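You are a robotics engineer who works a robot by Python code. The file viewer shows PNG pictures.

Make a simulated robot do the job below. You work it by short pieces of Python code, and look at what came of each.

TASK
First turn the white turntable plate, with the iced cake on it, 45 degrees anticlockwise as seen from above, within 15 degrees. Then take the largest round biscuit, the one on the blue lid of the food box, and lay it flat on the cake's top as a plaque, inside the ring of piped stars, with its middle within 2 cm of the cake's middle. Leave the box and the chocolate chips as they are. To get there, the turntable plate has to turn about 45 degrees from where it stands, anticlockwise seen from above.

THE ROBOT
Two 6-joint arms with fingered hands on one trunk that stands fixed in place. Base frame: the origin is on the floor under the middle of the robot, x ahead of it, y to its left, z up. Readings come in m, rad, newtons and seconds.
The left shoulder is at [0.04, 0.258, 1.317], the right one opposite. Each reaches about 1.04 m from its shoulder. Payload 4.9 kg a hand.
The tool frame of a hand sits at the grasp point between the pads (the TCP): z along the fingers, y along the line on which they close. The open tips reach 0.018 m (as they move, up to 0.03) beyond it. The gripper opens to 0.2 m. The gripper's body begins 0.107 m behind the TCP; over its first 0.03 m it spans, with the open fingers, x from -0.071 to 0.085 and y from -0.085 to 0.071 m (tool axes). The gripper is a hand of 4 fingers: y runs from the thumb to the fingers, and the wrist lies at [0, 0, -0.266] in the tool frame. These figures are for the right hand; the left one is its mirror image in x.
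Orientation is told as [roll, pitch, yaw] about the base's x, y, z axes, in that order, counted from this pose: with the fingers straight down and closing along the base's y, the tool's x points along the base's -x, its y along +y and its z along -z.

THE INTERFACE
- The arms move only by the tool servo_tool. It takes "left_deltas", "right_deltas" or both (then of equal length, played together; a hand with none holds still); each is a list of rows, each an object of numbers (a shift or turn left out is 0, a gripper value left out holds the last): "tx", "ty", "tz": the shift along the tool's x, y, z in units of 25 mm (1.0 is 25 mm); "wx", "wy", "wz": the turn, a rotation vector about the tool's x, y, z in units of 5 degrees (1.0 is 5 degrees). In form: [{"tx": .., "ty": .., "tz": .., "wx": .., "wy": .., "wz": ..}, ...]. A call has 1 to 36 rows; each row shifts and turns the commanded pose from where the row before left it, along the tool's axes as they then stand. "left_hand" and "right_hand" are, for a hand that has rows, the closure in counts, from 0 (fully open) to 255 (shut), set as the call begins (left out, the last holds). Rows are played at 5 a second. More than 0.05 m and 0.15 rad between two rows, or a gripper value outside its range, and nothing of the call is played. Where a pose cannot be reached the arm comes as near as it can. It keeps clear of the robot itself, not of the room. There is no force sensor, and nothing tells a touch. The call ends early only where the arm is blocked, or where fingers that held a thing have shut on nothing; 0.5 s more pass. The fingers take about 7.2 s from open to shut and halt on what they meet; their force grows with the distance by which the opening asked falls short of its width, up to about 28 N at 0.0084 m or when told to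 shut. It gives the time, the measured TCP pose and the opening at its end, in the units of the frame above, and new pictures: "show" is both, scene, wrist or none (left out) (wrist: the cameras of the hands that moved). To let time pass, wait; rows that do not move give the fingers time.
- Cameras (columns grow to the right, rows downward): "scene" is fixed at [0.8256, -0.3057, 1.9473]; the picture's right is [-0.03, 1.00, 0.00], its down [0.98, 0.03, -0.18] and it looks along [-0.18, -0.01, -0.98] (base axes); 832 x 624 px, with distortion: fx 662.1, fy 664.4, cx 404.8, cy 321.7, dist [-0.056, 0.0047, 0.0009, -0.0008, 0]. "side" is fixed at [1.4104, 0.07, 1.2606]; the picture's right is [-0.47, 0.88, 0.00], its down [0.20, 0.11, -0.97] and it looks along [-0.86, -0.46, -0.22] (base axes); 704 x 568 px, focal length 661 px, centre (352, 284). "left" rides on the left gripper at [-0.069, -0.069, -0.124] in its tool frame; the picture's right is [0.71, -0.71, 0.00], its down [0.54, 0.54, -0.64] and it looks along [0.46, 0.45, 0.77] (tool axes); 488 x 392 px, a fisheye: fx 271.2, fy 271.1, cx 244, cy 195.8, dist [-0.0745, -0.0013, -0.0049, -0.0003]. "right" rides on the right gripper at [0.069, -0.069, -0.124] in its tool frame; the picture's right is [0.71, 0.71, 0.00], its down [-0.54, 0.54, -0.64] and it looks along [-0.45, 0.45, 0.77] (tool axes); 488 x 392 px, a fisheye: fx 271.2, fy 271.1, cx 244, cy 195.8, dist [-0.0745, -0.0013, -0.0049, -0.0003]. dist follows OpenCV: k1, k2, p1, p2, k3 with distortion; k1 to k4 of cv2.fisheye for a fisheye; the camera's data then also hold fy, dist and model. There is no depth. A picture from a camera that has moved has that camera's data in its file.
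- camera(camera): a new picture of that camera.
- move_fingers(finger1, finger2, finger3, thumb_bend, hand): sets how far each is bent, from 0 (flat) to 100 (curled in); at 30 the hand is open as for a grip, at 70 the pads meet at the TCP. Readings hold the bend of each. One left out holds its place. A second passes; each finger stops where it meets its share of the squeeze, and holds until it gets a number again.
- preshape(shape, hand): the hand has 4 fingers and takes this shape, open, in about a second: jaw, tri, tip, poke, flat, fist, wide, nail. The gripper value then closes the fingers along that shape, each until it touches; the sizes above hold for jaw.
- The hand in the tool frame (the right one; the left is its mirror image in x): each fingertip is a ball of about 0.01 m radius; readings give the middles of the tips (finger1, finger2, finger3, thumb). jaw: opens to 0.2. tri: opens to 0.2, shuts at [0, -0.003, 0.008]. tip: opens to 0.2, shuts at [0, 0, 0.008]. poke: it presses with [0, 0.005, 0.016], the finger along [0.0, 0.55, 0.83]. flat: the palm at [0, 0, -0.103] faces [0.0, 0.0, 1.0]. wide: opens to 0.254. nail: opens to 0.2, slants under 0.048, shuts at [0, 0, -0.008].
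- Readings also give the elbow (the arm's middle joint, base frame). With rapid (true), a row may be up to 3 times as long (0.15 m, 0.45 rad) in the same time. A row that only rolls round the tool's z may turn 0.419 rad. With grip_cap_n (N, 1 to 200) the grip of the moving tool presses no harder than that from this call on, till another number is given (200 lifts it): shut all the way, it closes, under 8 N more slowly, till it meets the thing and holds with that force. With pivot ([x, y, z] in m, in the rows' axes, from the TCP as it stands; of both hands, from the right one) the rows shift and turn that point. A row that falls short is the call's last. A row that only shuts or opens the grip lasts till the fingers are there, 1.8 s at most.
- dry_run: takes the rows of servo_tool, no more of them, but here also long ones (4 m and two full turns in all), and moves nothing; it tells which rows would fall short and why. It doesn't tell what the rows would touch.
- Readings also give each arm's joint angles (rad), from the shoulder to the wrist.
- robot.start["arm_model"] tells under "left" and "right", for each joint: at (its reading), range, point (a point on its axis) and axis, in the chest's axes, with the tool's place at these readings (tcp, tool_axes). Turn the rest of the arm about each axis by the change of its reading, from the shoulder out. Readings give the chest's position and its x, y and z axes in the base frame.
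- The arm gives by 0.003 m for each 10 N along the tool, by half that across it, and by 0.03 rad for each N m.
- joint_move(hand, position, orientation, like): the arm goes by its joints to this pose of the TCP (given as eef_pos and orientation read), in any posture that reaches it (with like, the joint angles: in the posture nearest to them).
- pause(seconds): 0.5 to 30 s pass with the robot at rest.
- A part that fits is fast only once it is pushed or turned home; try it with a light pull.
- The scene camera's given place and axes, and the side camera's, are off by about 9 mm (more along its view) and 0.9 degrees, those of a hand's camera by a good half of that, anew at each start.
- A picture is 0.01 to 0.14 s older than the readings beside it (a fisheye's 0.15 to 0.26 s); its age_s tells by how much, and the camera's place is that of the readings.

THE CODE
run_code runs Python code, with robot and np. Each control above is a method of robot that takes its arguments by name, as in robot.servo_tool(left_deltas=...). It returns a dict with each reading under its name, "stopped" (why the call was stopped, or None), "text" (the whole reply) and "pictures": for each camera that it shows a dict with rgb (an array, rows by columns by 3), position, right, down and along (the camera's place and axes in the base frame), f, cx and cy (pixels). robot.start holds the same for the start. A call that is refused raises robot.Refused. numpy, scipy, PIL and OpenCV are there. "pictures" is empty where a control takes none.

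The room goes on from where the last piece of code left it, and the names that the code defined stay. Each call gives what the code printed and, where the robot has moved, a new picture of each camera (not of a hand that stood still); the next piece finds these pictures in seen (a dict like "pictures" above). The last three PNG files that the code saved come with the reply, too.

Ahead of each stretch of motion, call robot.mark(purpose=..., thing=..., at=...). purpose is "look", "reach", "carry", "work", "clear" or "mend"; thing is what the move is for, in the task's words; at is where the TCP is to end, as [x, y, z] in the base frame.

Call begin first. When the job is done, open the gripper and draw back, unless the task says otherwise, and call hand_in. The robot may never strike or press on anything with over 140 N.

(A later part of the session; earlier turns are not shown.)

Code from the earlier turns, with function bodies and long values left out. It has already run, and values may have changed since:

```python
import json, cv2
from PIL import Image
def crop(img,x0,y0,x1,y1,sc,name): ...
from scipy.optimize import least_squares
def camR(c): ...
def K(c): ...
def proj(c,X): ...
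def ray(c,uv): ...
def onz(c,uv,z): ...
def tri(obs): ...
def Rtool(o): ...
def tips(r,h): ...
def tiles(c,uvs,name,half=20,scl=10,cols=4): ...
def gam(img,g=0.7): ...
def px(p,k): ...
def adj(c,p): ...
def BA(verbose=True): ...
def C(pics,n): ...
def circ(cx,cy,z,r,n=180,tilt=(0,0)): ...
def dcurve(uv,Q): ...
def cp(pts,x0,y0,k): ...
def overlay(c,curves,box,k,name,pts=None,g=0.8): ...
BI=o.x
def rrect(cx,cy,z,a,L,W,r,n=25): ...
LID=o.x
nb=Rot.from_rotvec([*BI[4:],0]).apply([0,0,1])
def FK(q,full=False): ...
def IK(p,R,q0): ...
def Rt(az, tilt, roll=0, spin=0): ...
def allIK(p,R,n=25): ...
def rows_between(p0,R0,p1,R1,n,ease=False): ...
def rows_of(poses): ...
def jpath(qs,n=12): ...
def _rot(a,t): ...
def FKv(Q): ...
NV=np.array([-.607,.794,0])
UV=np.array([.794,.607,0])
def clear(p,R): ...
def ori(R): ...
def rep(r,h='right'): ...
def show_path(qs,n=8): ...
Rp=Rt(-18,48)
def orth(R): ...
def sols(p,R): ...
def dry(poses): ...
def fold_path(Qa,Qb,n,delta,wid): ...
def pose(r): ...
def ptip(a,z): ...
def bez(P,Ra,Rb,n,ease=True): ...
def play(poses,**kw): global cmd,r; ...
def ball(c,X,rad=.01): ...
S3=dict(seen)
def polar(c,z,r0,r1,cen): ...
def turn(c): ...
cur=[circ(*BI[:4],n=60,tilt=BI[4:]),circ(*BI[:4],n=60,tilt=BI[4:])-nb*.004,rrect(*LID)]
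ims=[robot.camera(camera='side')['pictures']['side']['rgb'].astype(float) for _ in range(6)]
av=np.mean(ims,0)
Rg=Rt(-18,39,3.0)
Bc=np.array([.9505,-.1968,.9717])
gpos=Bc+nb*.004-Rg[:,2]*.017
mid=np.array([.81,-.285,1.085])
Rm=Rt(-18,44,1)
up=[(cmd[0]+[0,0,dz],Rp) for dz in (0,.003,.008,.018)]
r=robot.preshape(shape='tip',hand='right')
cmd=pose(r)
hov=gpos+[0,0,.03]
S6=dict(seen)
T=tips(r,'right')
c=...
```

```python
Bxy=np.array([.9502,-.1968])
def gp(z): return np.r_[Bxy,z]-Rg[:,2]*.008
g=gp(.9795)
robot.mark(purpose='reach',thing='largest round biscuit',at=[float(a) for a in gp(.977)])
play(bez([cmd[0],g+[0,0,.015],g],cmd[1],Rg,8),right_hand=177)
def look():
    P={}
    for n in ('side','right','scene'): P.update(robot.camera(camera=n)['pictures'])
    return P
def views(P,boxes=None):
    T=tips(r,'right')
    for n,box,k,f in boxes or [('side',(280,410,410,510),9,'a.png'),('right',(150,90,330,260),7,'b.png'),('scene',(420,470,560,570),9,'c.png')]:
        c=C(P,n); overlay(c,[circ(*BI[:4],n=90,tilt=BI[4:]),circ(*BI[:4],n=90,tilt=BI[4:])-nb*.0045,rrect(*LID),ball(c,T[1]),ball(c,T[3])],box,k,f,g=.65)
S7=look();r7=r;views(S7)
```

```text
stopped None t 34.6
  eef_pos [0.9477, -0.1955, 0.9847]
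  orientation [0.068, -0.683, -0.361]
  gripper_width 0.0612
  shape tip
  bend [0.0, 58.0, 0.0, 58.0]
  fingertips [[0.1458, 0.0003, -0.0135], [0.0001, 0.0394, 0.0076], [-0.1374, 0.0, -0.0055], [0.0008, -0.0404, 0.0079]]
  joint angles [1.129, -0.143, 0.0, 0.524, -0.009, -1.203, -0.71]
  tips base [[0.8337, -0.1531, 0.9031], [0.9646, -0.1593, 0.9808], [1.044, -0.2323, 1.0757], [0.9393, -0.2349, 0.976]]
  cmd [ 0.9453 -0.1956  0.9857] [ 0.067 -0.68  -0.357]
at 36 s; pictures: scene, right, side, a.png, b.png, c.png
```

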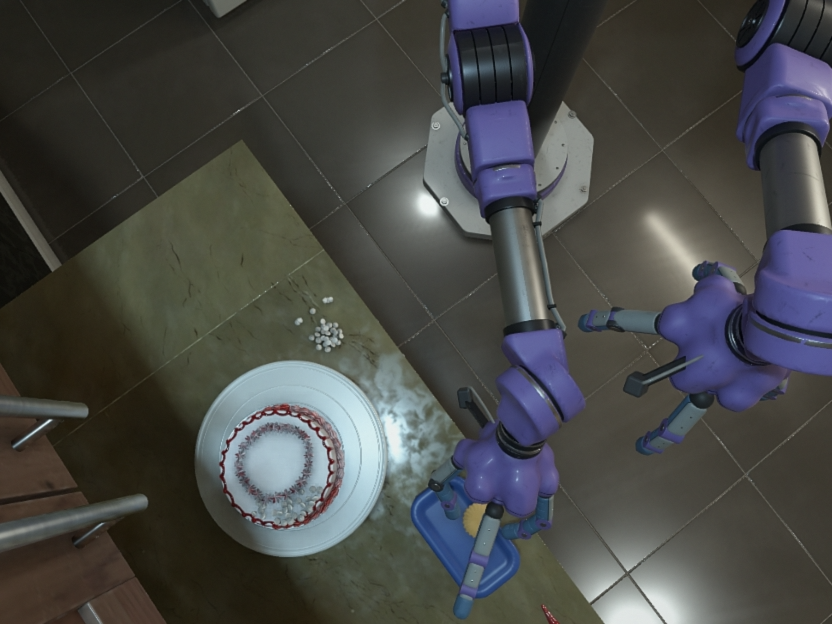

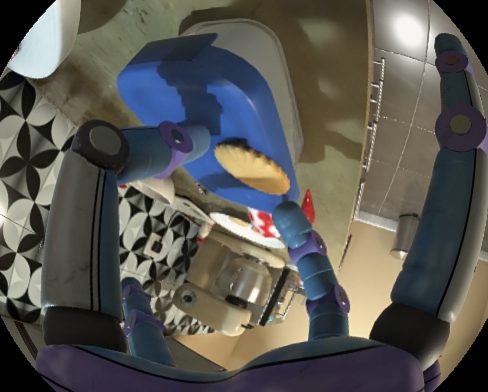

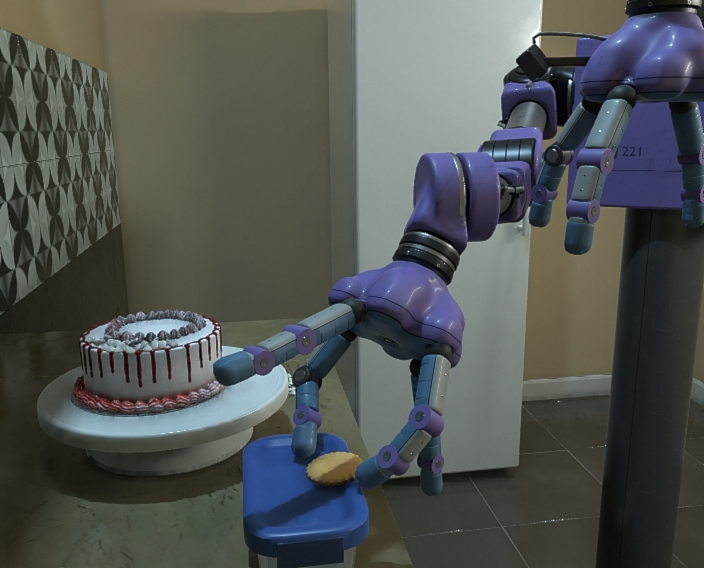

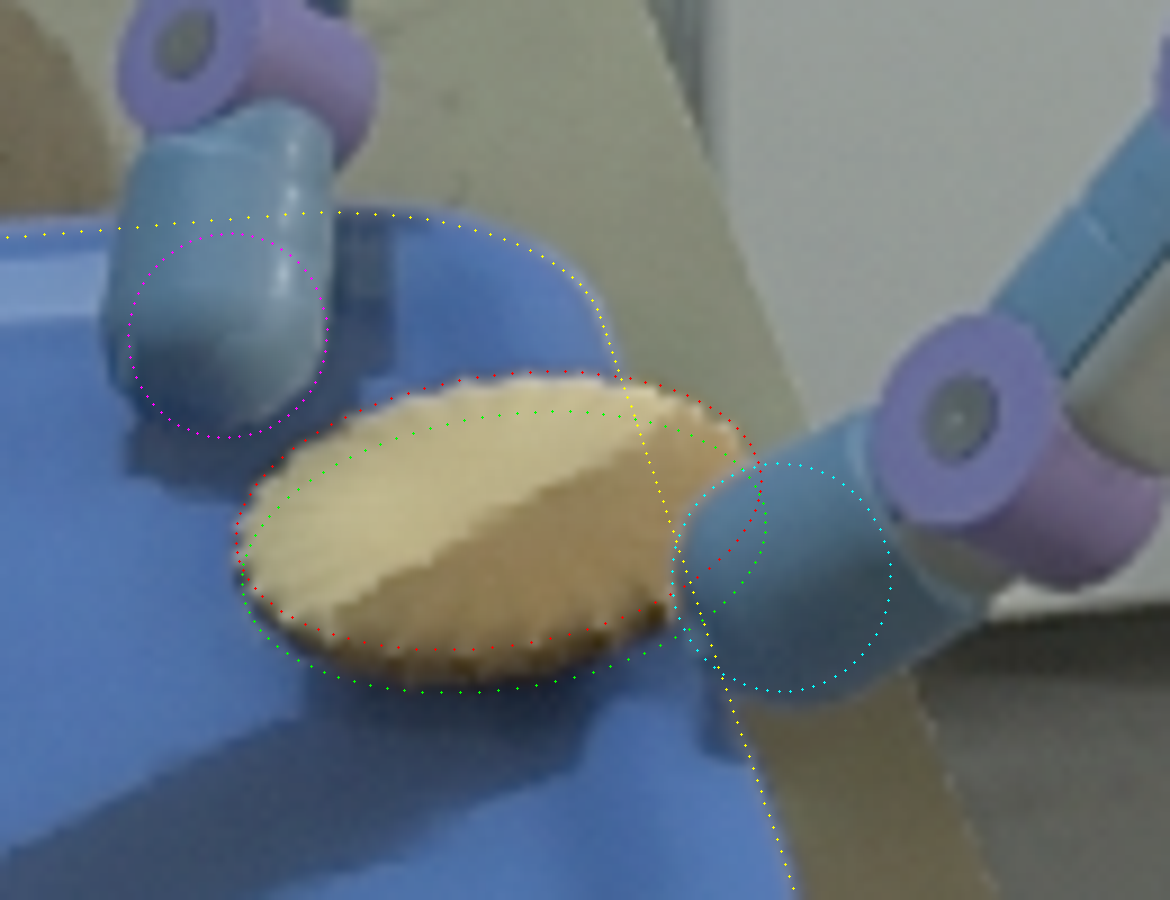

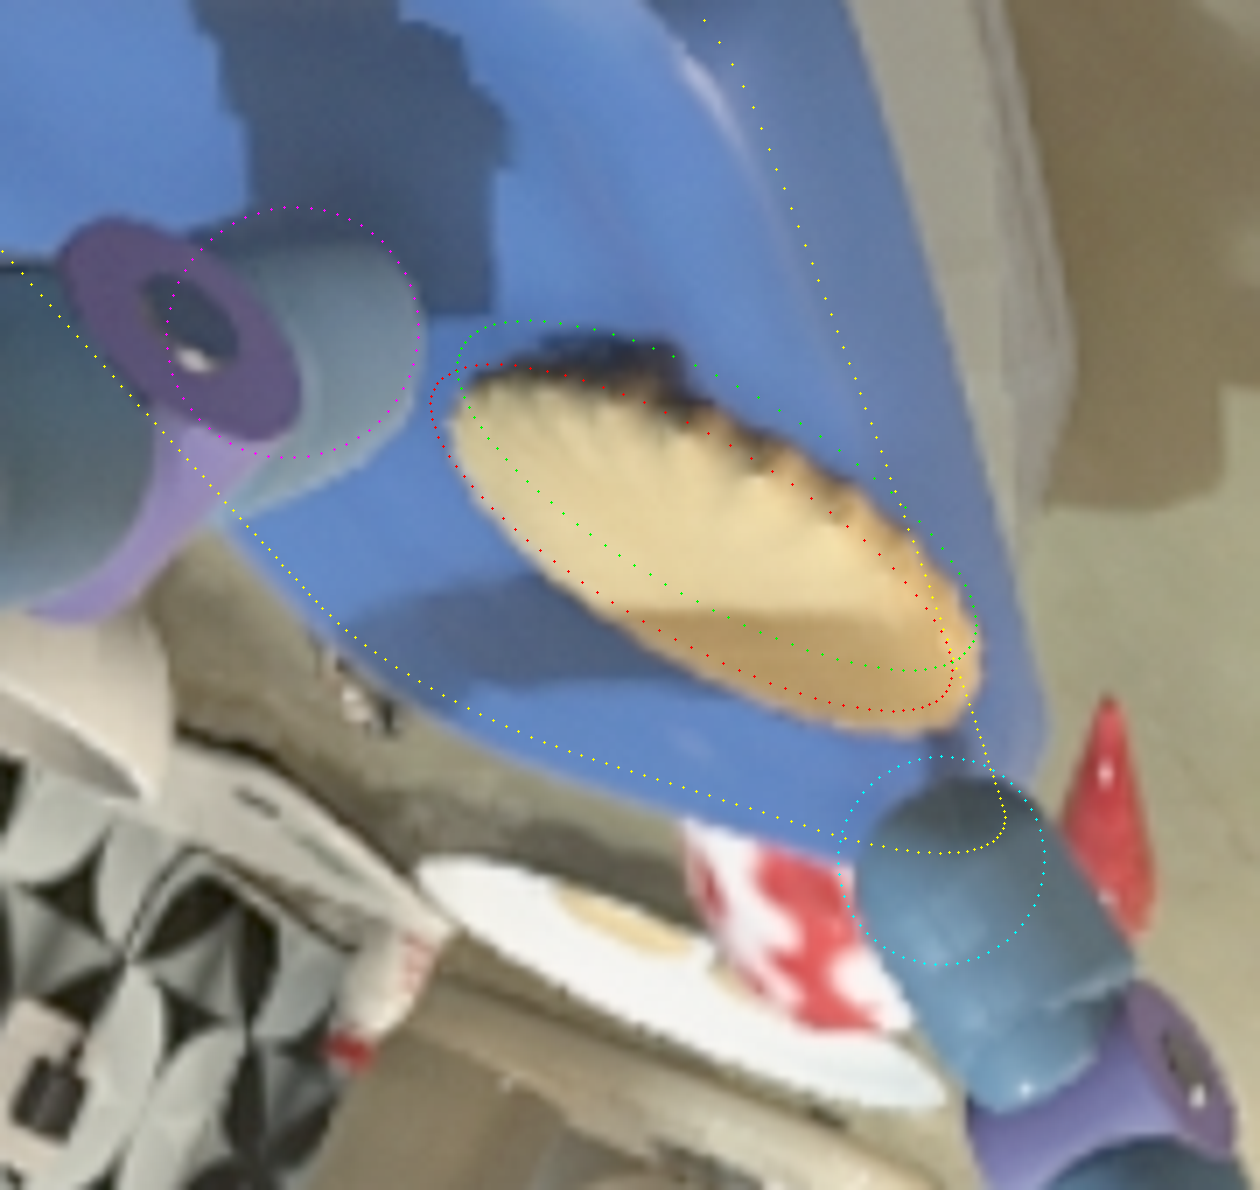

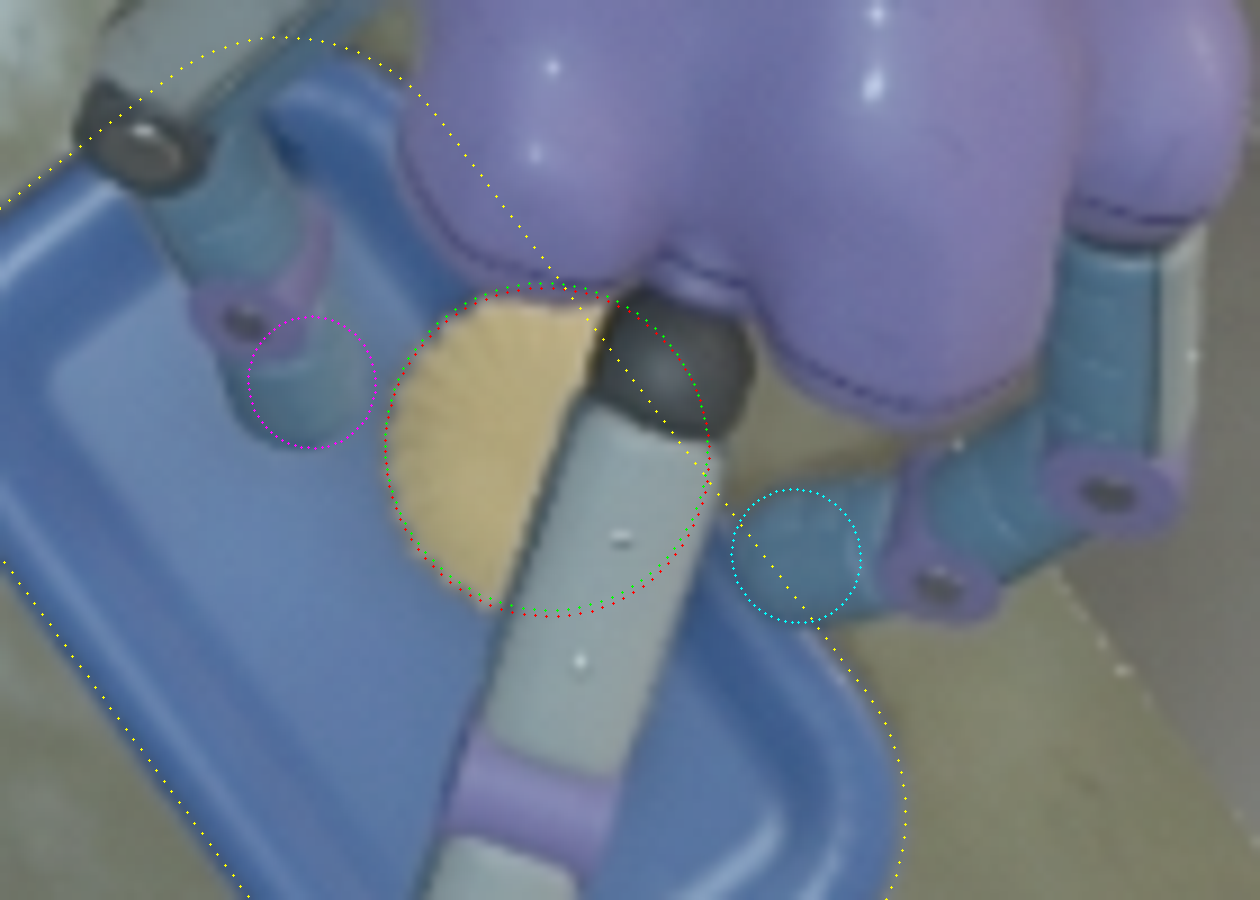

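```python
def warp(c,z,ur=(-.06,.06),nr=(-.027,.025),st=.0005):
    u,n=np.meshgrid(np.arange(*ur,st),np.arange(*nr,st))
    X=np.array([LID[0],LID[1],z])+u[...,None]*UV+n[...,None]*NV
    uv=proj(c,X.reshape(-1,3)).reshape(*u.shape,2).astype(np.float32)
    return cv2.remap(c['rgb'].astype(np.float32),uv[...,0],uv[...,1],cv2.INTER_LINEAR),X
b_rc=cp([(628,375),(650,335),(720,317),(790,326),(870,368),(950,425),(1010,490),(1030,560),(1005,605),(940,625),(860,610),(780,572),(700,505),(645,430)],130,50,6)
c6=C(S6,'right')
def shifted(c,d): c2=dict(c);c2['position']=c['position']+d;return c2
o=least_squares(lambda d: np.r_[dcurve(b_rc,proj(shifted(c6,d),circ(*BI[:4],tilt=BI[4:]))),d/.003],np.zeros(3));print(o.x,o.fun.round(1))
c6s=shifted(c6,o.x); s6=C(S6,'side')
for z in np.arange(.958,.970,.001):
    a,X=warp(c6s,z);b,_=warp(s6,z)
    m=np.hypot(X[...,0]-BI[0],X[...,1]-BI[1])>.042
    u=(X-[LID[0],LID[1],0])@UV
    print(round(z,3),[np.corrcoef(a[...,2][m&k],b[...,2][m&k])[0,1].round(3) for k in (u<0,u>0)])
ims=[np.vstack([gam(warp(c,z,(-.09,.09),(-.05,.06))[0],.6) for c in (c6s,s6)]) for z in (.962,.965)]
Image.fromarray(np.hstack(ims)).resize((1440,880)).save('a.png')
```

```text
[ 0.00136622 -0.001368   -0.0001835 ] [ 0.6  0.1  0.7  1.3  0.1  0.1  0.2  0.7  0.6  1.   1.4  1.2  0.1  1.1
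  0.5 -0.5 -0.1]
0.958 [np.float64(0.884), np.float64(0.276)]
0.959 [np.float64(0.911), np.float64(0.453)]
0.96 [np.float64(0.937), np.float64(0.618)]
0.961 [np.float64(0.959), np.float64(0.764)]
0.962 [np.float64(0.975), np.float64(0.884)]
0.963 [np.float64(0.988), np.float64(0.966)]
0.964 [np.float64(0.995), np.float64(0.994)]
0.965 [np.float64(0.996), np.float64(0.951)]
0.966 [np.float64(0.992), np.float64(0.846)]
0.967 [np.float64(0.987), np.float64(0.704)]
0.968 [np.float64(0.983), np.float64(0.543)]
0.969 [np.float64(0.972), np.float64(0.373)]
0.97 [np.float64(0.962), np.float64(0.203)]
at 36 s; pictures: a.png
```

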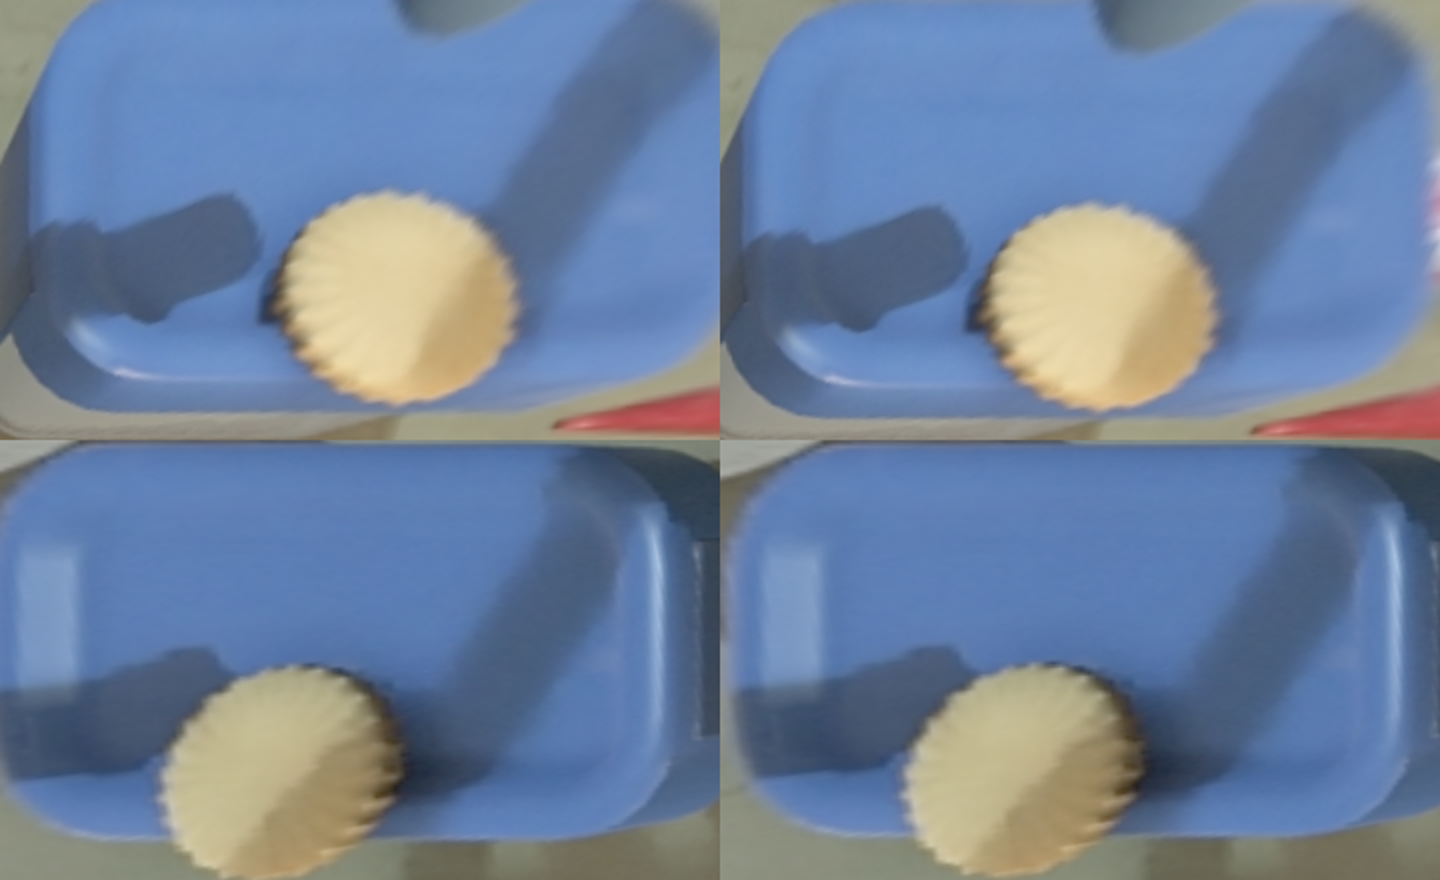

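```python
def shift(d,n=2,hold=0,**kw):
    ps=[(cmd[0]+np.array(d)*t,cmd[1]) for t in np.linspace(0,1,n+1)]
    return play(ps+[ps[-1]]*hold,**kw)
shift([-.0016,0,-.0022],2)
S8=look();r8=r
shift([0,0,0],8,right_hand=255,grip_cap_n=4)
S9=look();r9=r
views(S9,[('side',(280,410,410,510),9,'a.png'),('right',(150,90,330,260),7,'b.png')])
rr=r;r=r8;views(S8,[('side',(280,410,410,510),9,'c.png')]);r=rr
```

```text
stopped None t 36.6
  eef_pos [0.9463, -0.1959, 0.9848]
  orientation [0.067, -0.688, -0.359]
  gripper_width 0.0613
  shape tip
  bend [0.0, 58.0, 0.0, 58.0]
  fingertips [[0.1458, 0.0003, -0.0135], [0.0001, 0.0394, 0.0076], [-0.1428, 0.0003, -0.0107], [0.0008, -0.0404, 0.0079]]
  joint angles [1.121, -0.145, 0.0, 0.539, -0.009, -1.208, -0.712]
  tips base [[0.8326, -0.1539, 0.9026], [0.9632, -0.1597, 0.9809], [1.0431, -0.2327, 1.0837], [0.938, -0.2353, 0.9761]]
  cmd [ 0.9437 -0.1956  0.9835] [ 0.067 -0.68  -0.357]
stopped None t 39.7
  eef_pos [0.9451, -0.1945, 0.986]
  orientation [0.072, -0.687, -0.364]
  gripper_width 0.0381
  shape tip
  bend [18.0, 63.0, 19.0, 62.0]
  fingertips [[0.1265, -0.0009, 0.0013], [-0.0028, 0.0287, 0.0078], [-0.1268, 0.0001, 0.0009], [0.0005, -0.0265, 0.0087]]
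  joint angles [1.117, -0.145, 0.0, 0.548, -0.005, -1.211, -0.712]
  tips base [[0.8542, -0.1607, 0.9047], [0.9609, -0.1693, 0.9834], [1.0373, -0.2294, 1.0657], [0.9418, -0.2209, 0.9775]]
  cmd [ 0.9437 -0.1956  0.9835] [ 0.067 -0.68  -0.357]
at 40 s; pictures: scene, right, side, a.png, b.png, c.png
```

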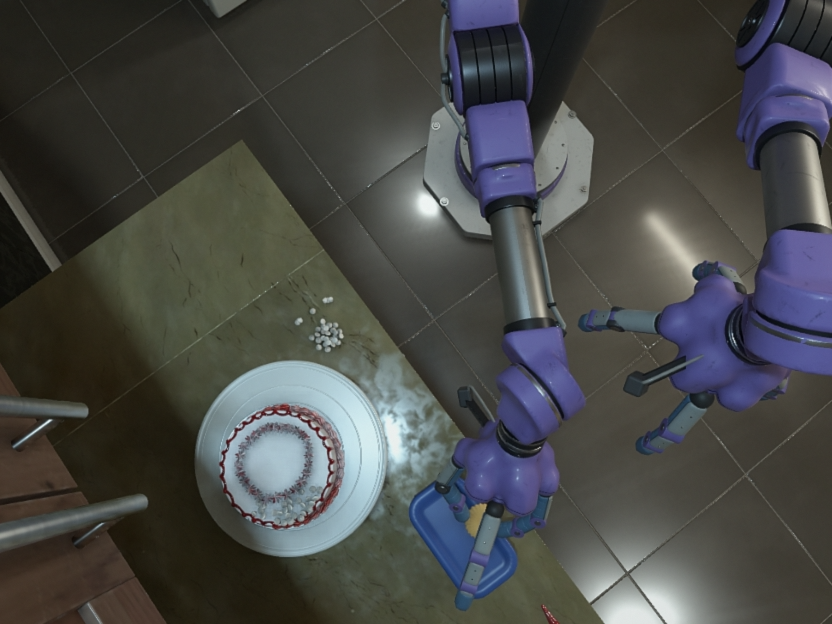

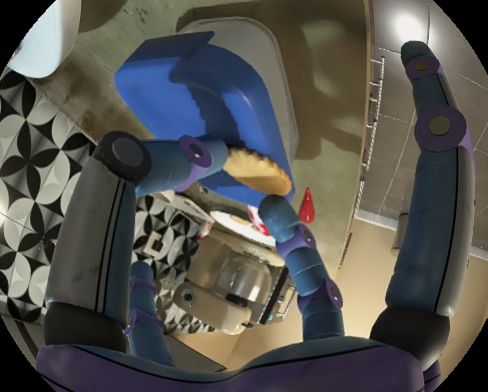

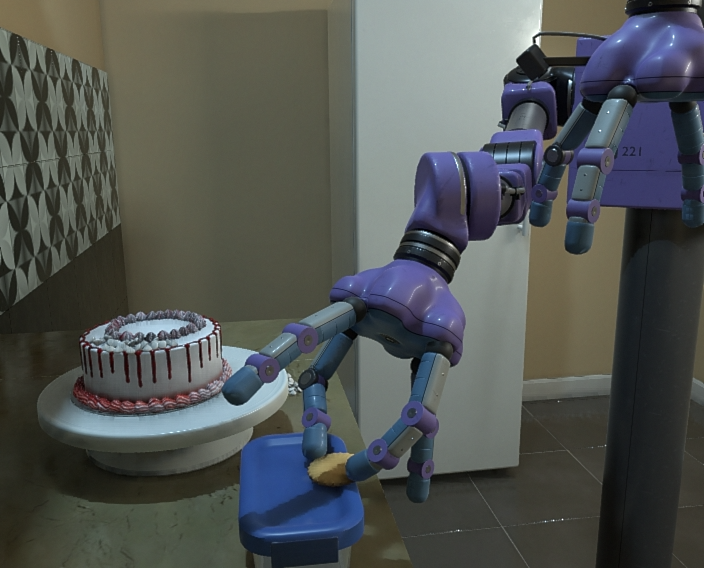

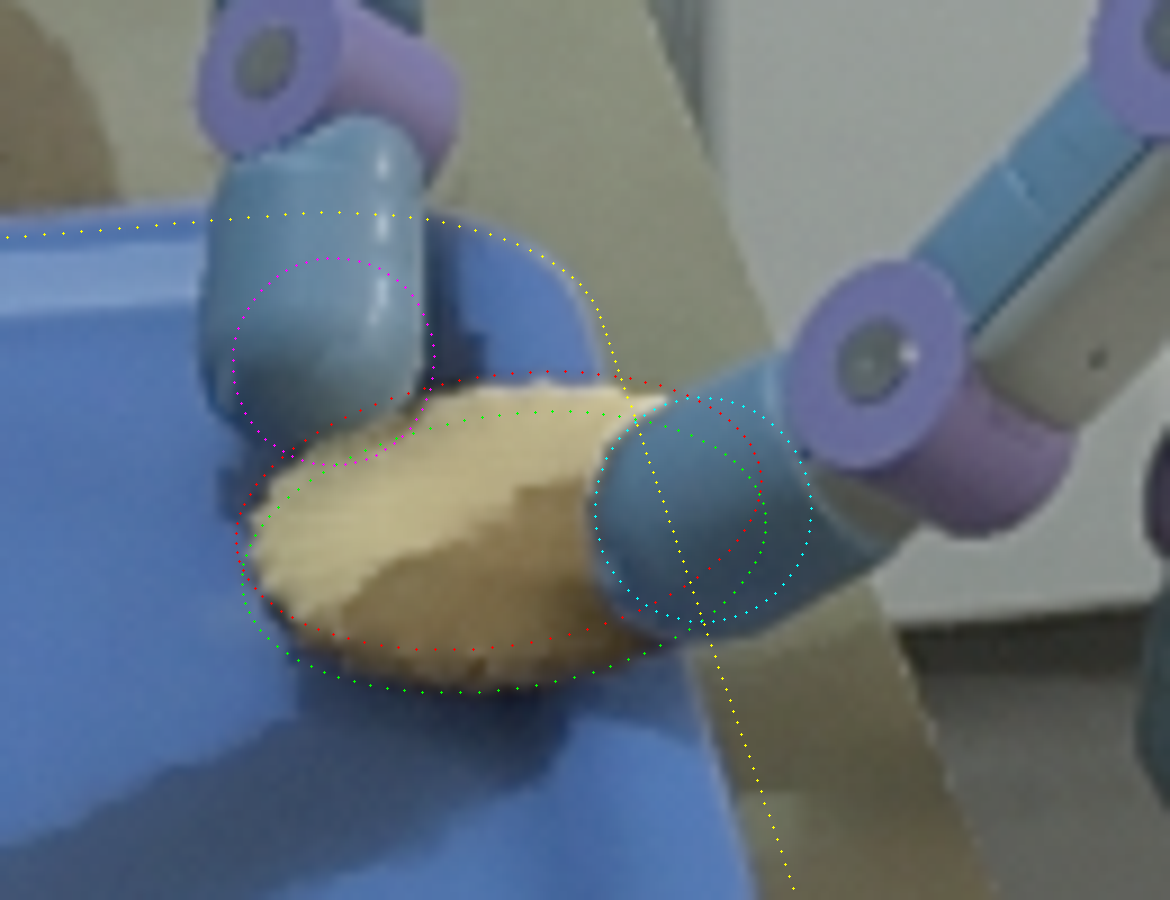

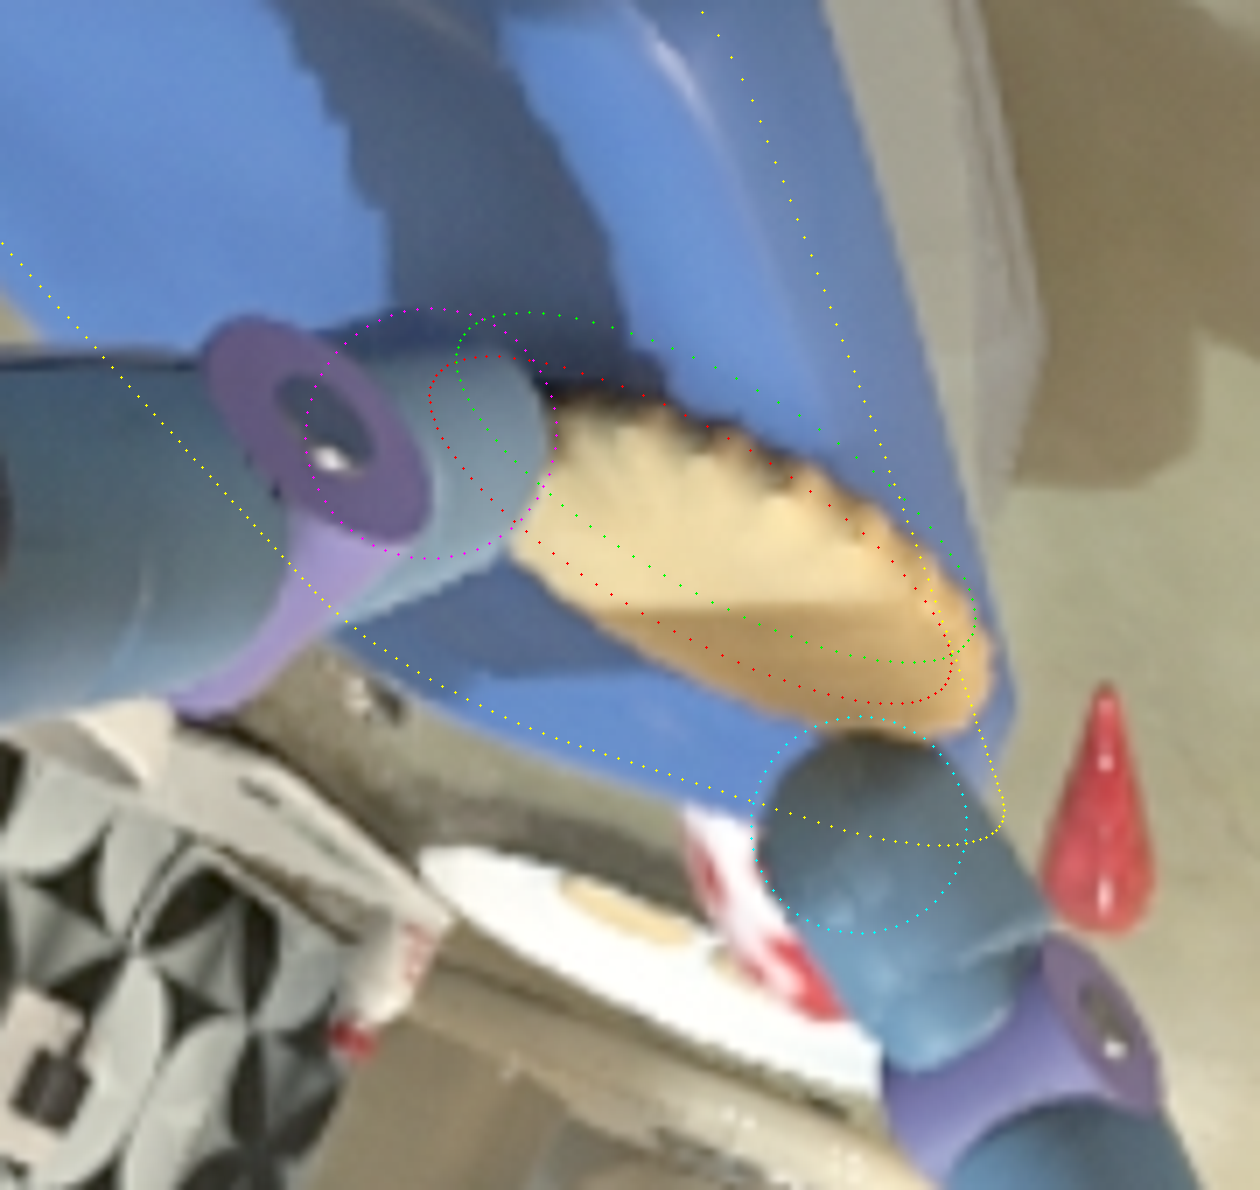

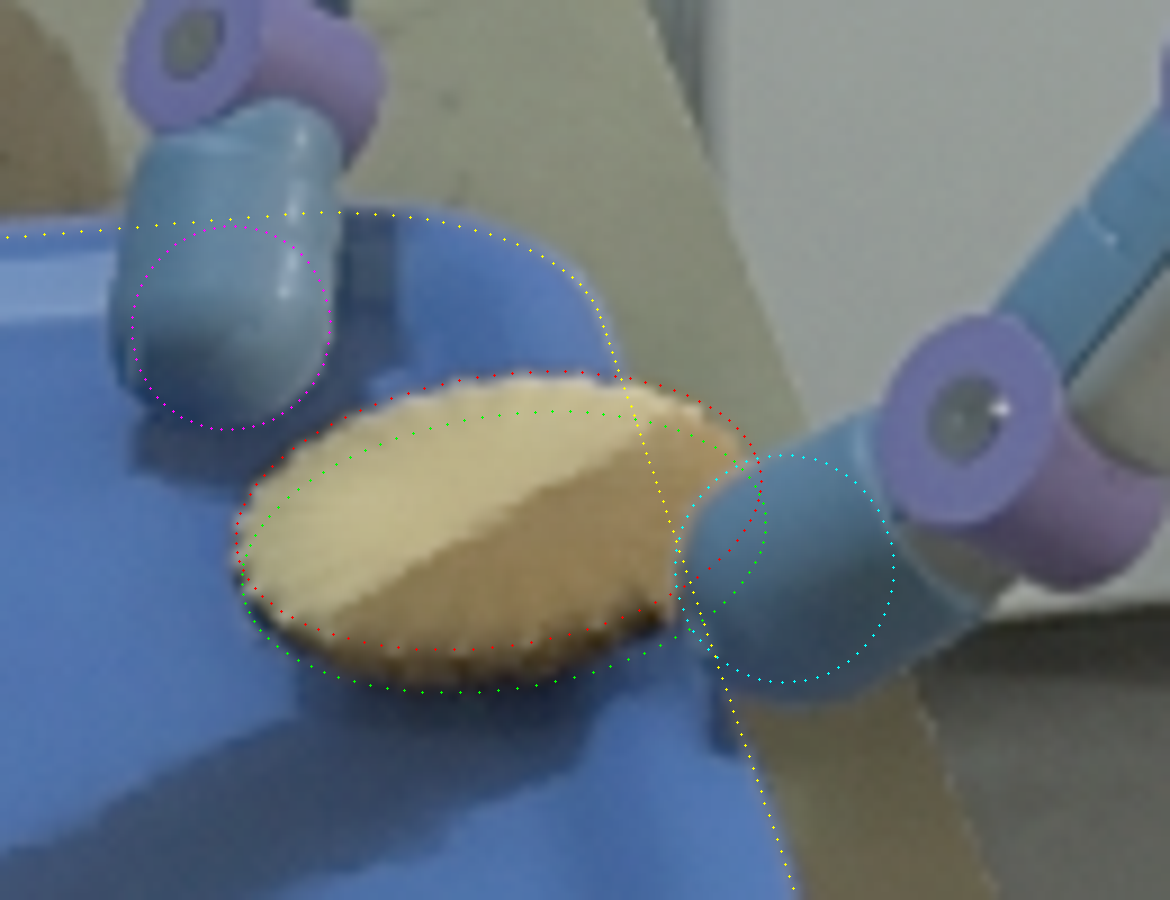

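```python
def avg(n,k=5):
    L=[robot.camera(camera=n) for _ in range(k)]
    return np.mean([a['pictures'][n]['rgb'].astype(float) for a in L],0),L[-1]
def big(img,box,k,name,g=.6):
    Image.fromarray(gam(img,g)).crop(box).resize(((box[2]-box[0])*k,(box[3]-box[1])*k),Image.LANCZOS).save(name)
a,rr=avg('side');big(a,(290,420,390,500),13,'a.png'); print(rr['text'])
a,rr=avg('right');big(a,(170,115,320,250),9,'b.png')
a,rr=avg('scene');big(a,(400,465,560,610),8,'c.png')
```

```text
taken
at 40 s; pictures: a.png, b.png, c.png
```

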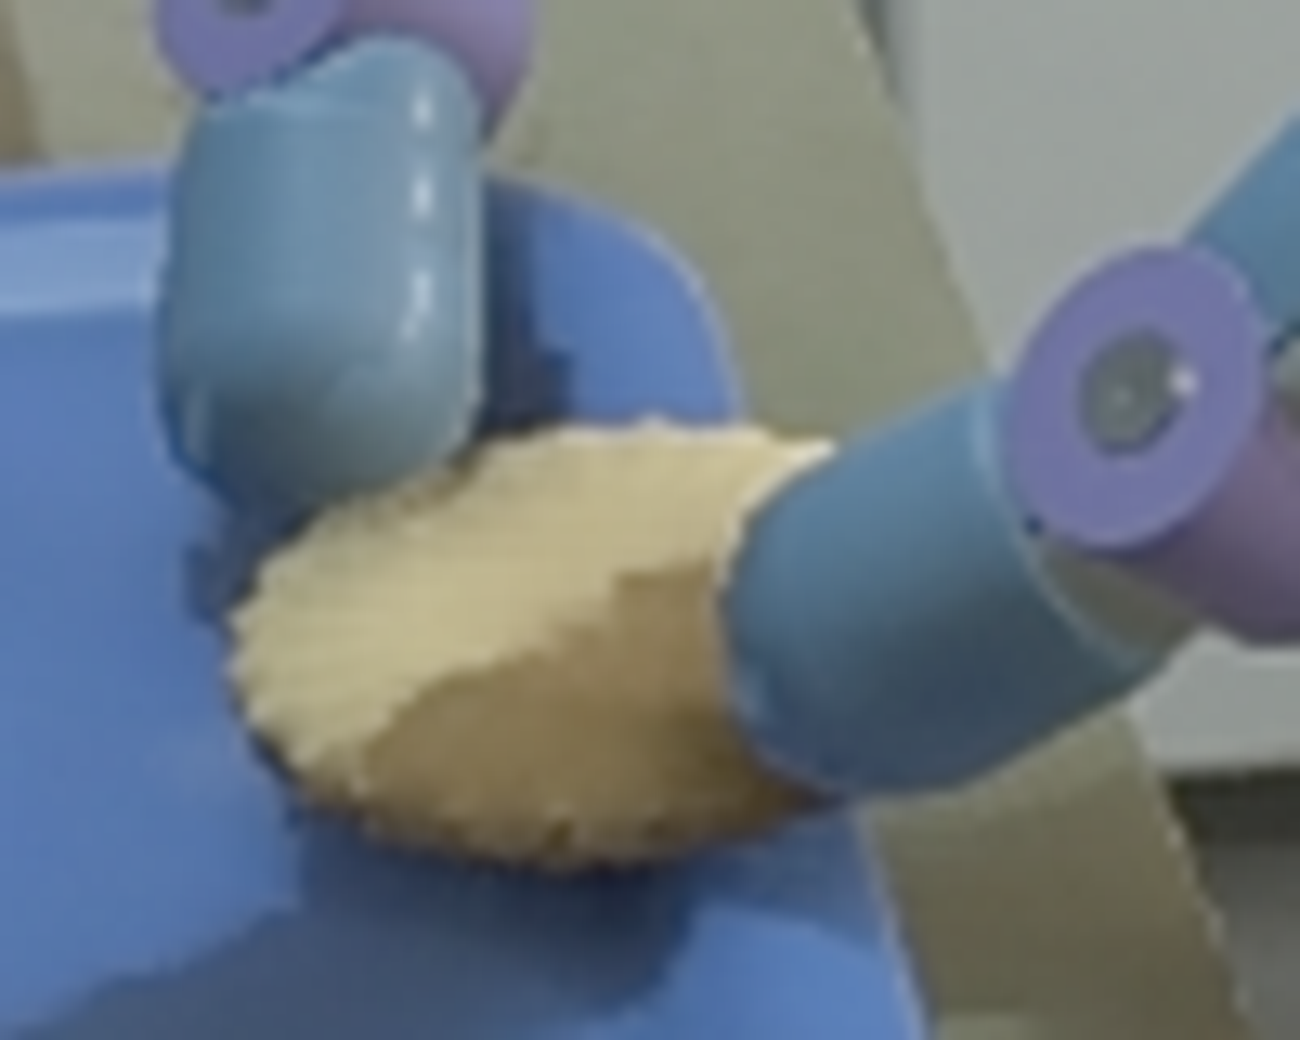

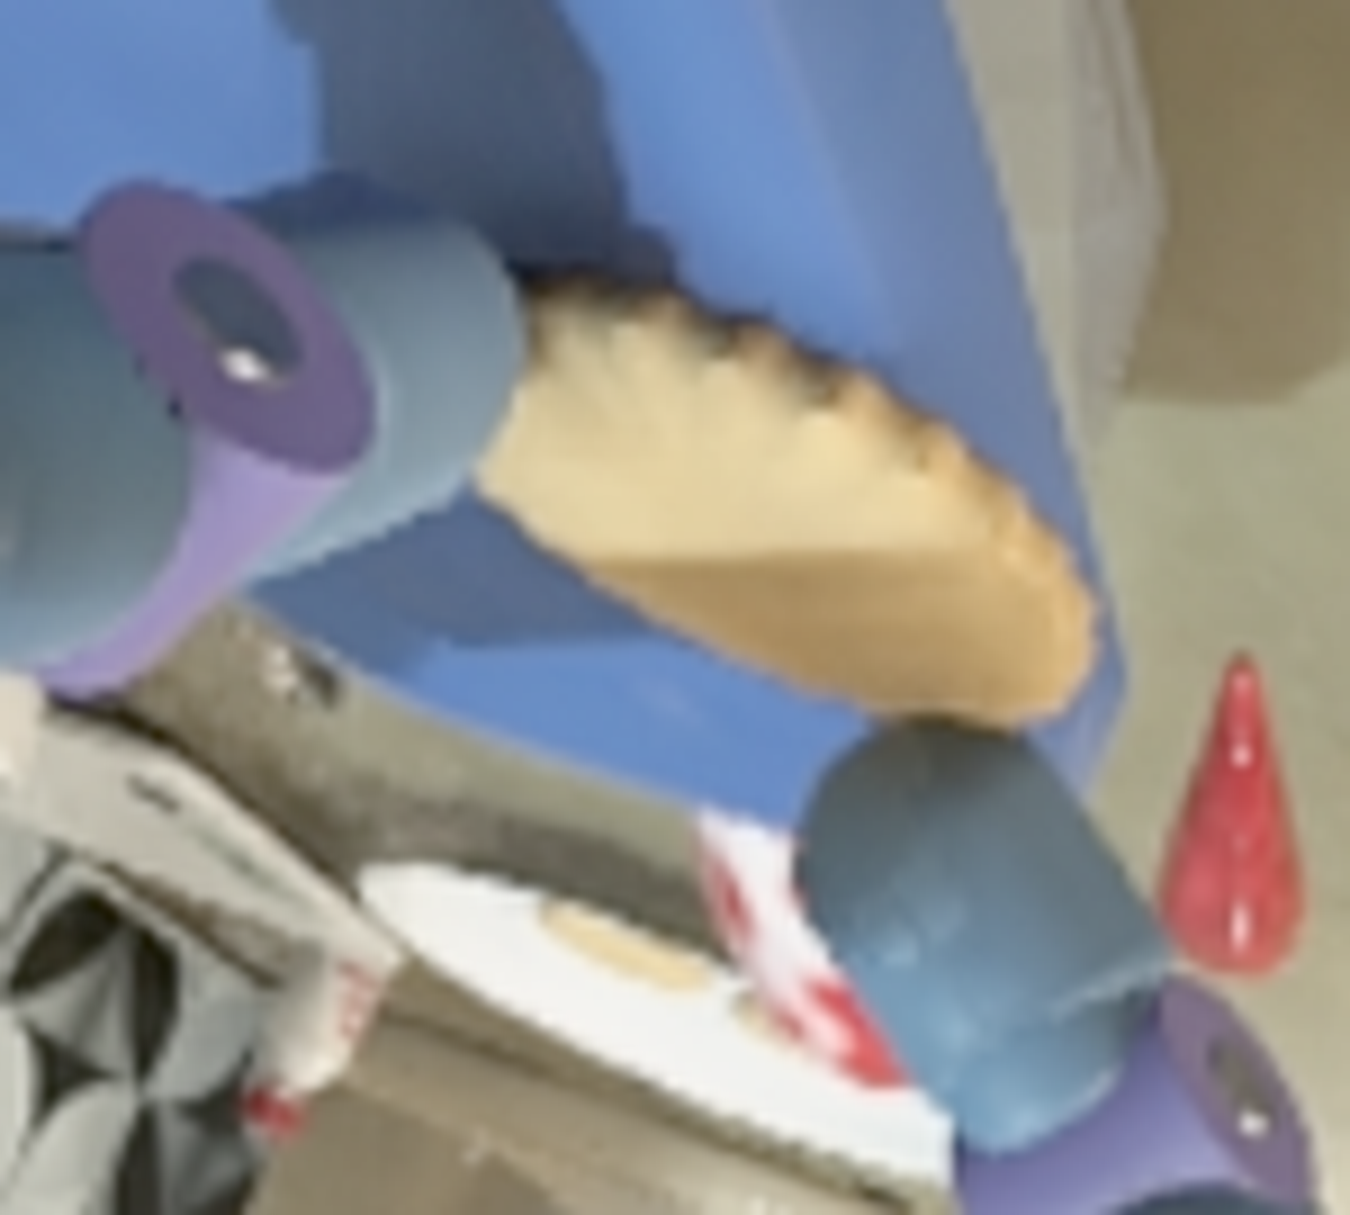

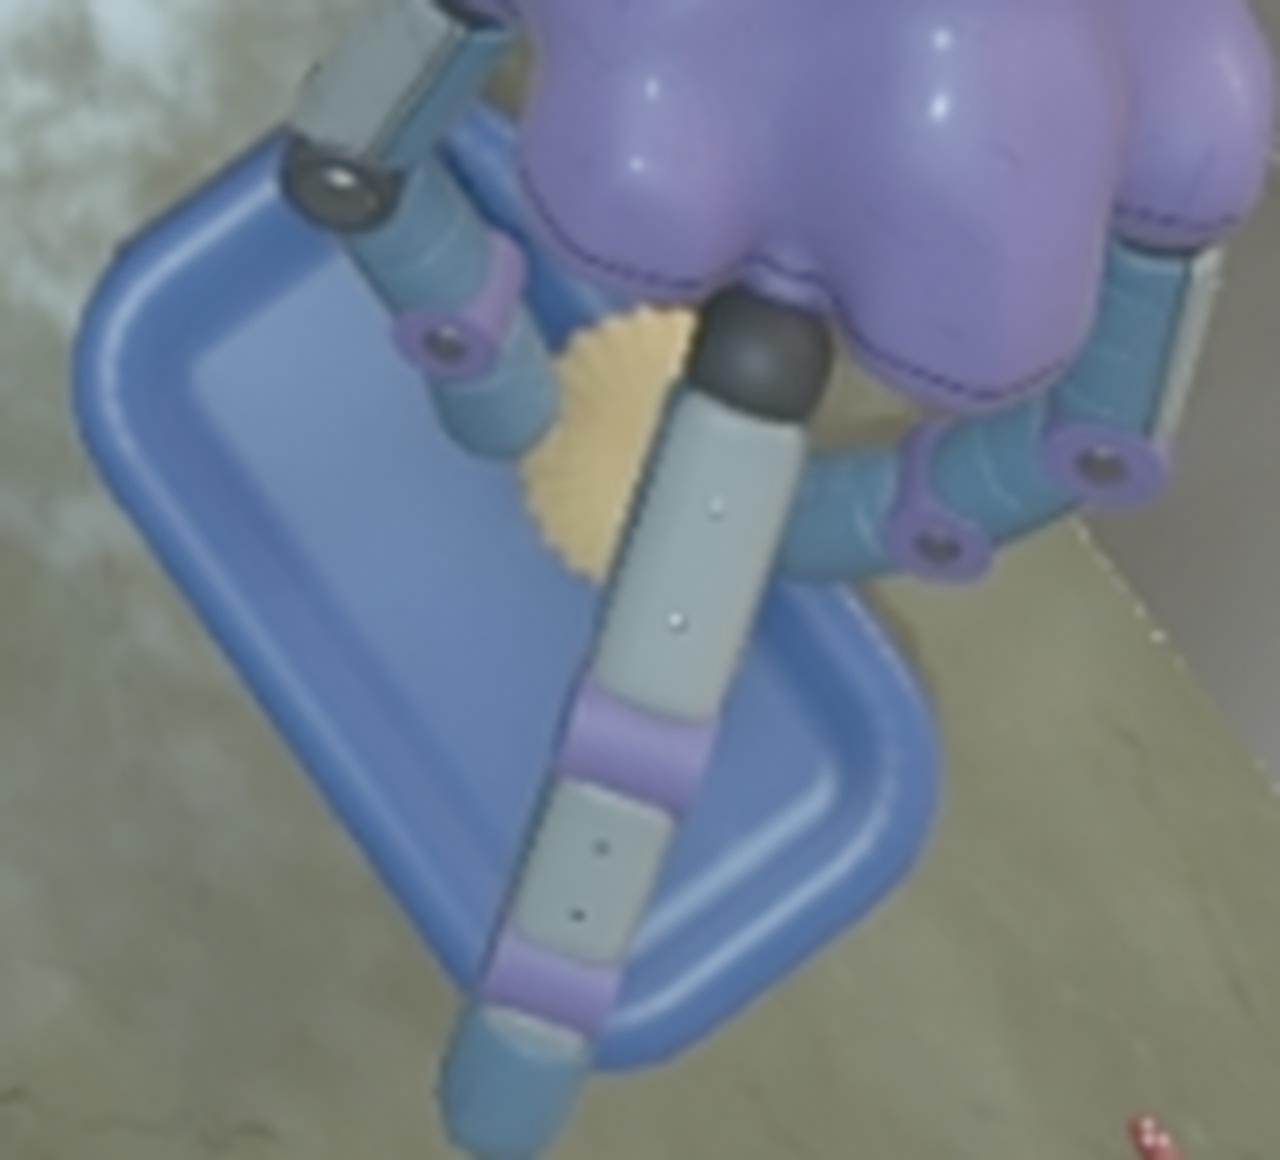

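```python
Rg=Rt(-11,40,-1)
hov=np.array([.951,-.1955,1.006])
robot.mark(purpose='mend',thing='largest round biscuit',at=[float(a) for a in hov])
up=[(cmd[0]+[0,0,dz],cmd[1]) for dz in (0,.005,.012)]
play(up+bez([up[-1][0],hov],cmd[1],Rg,3,ease=False)[1:],right_hand=208)
S10=look();r10=r
T=tips(r,'right')
c=C(S10,'side');overlay(c,[circ(*BI[:4],n=90,tilt=BI[4:]),rrect(*LID),ball(c,T[1]),ball(c,T[3])],(230,380,420,568),7,'a.png',g=.65)
```

```text
stopped None t 41.2
  eef_pos [0.9523, -0.1957, 1.0054]
  orientation [-0.026, -0.703, -0.179]
  gripper_width 0.0373
  shape tip
  bend [0.0, 63.0, 0.0, 63.0]
  fingertips [[0.145, 0.0006, -0.013], [0.0, 0.0284, 0.0081], [-0.1463, 0.0, -0.0135], [-0.0002, -0.0279, 0.008]]
  joint angles [1.134, -0.138, 0.0, 0.562, 0.028, -1.22, -0.876]
  tips base [[0.8354, -0.1736, 0.9216], [0.9629, -0.169, 0.9987], [1.0536, -0.2137, 1.1103], [0.9521, -0.2242, 1.0]]
  cmd [ 0.951  -0.1955  1.006 ] [-0.023 -0.698 -0.177]
at 41 s; pictures: scene, right, side, a.png
```

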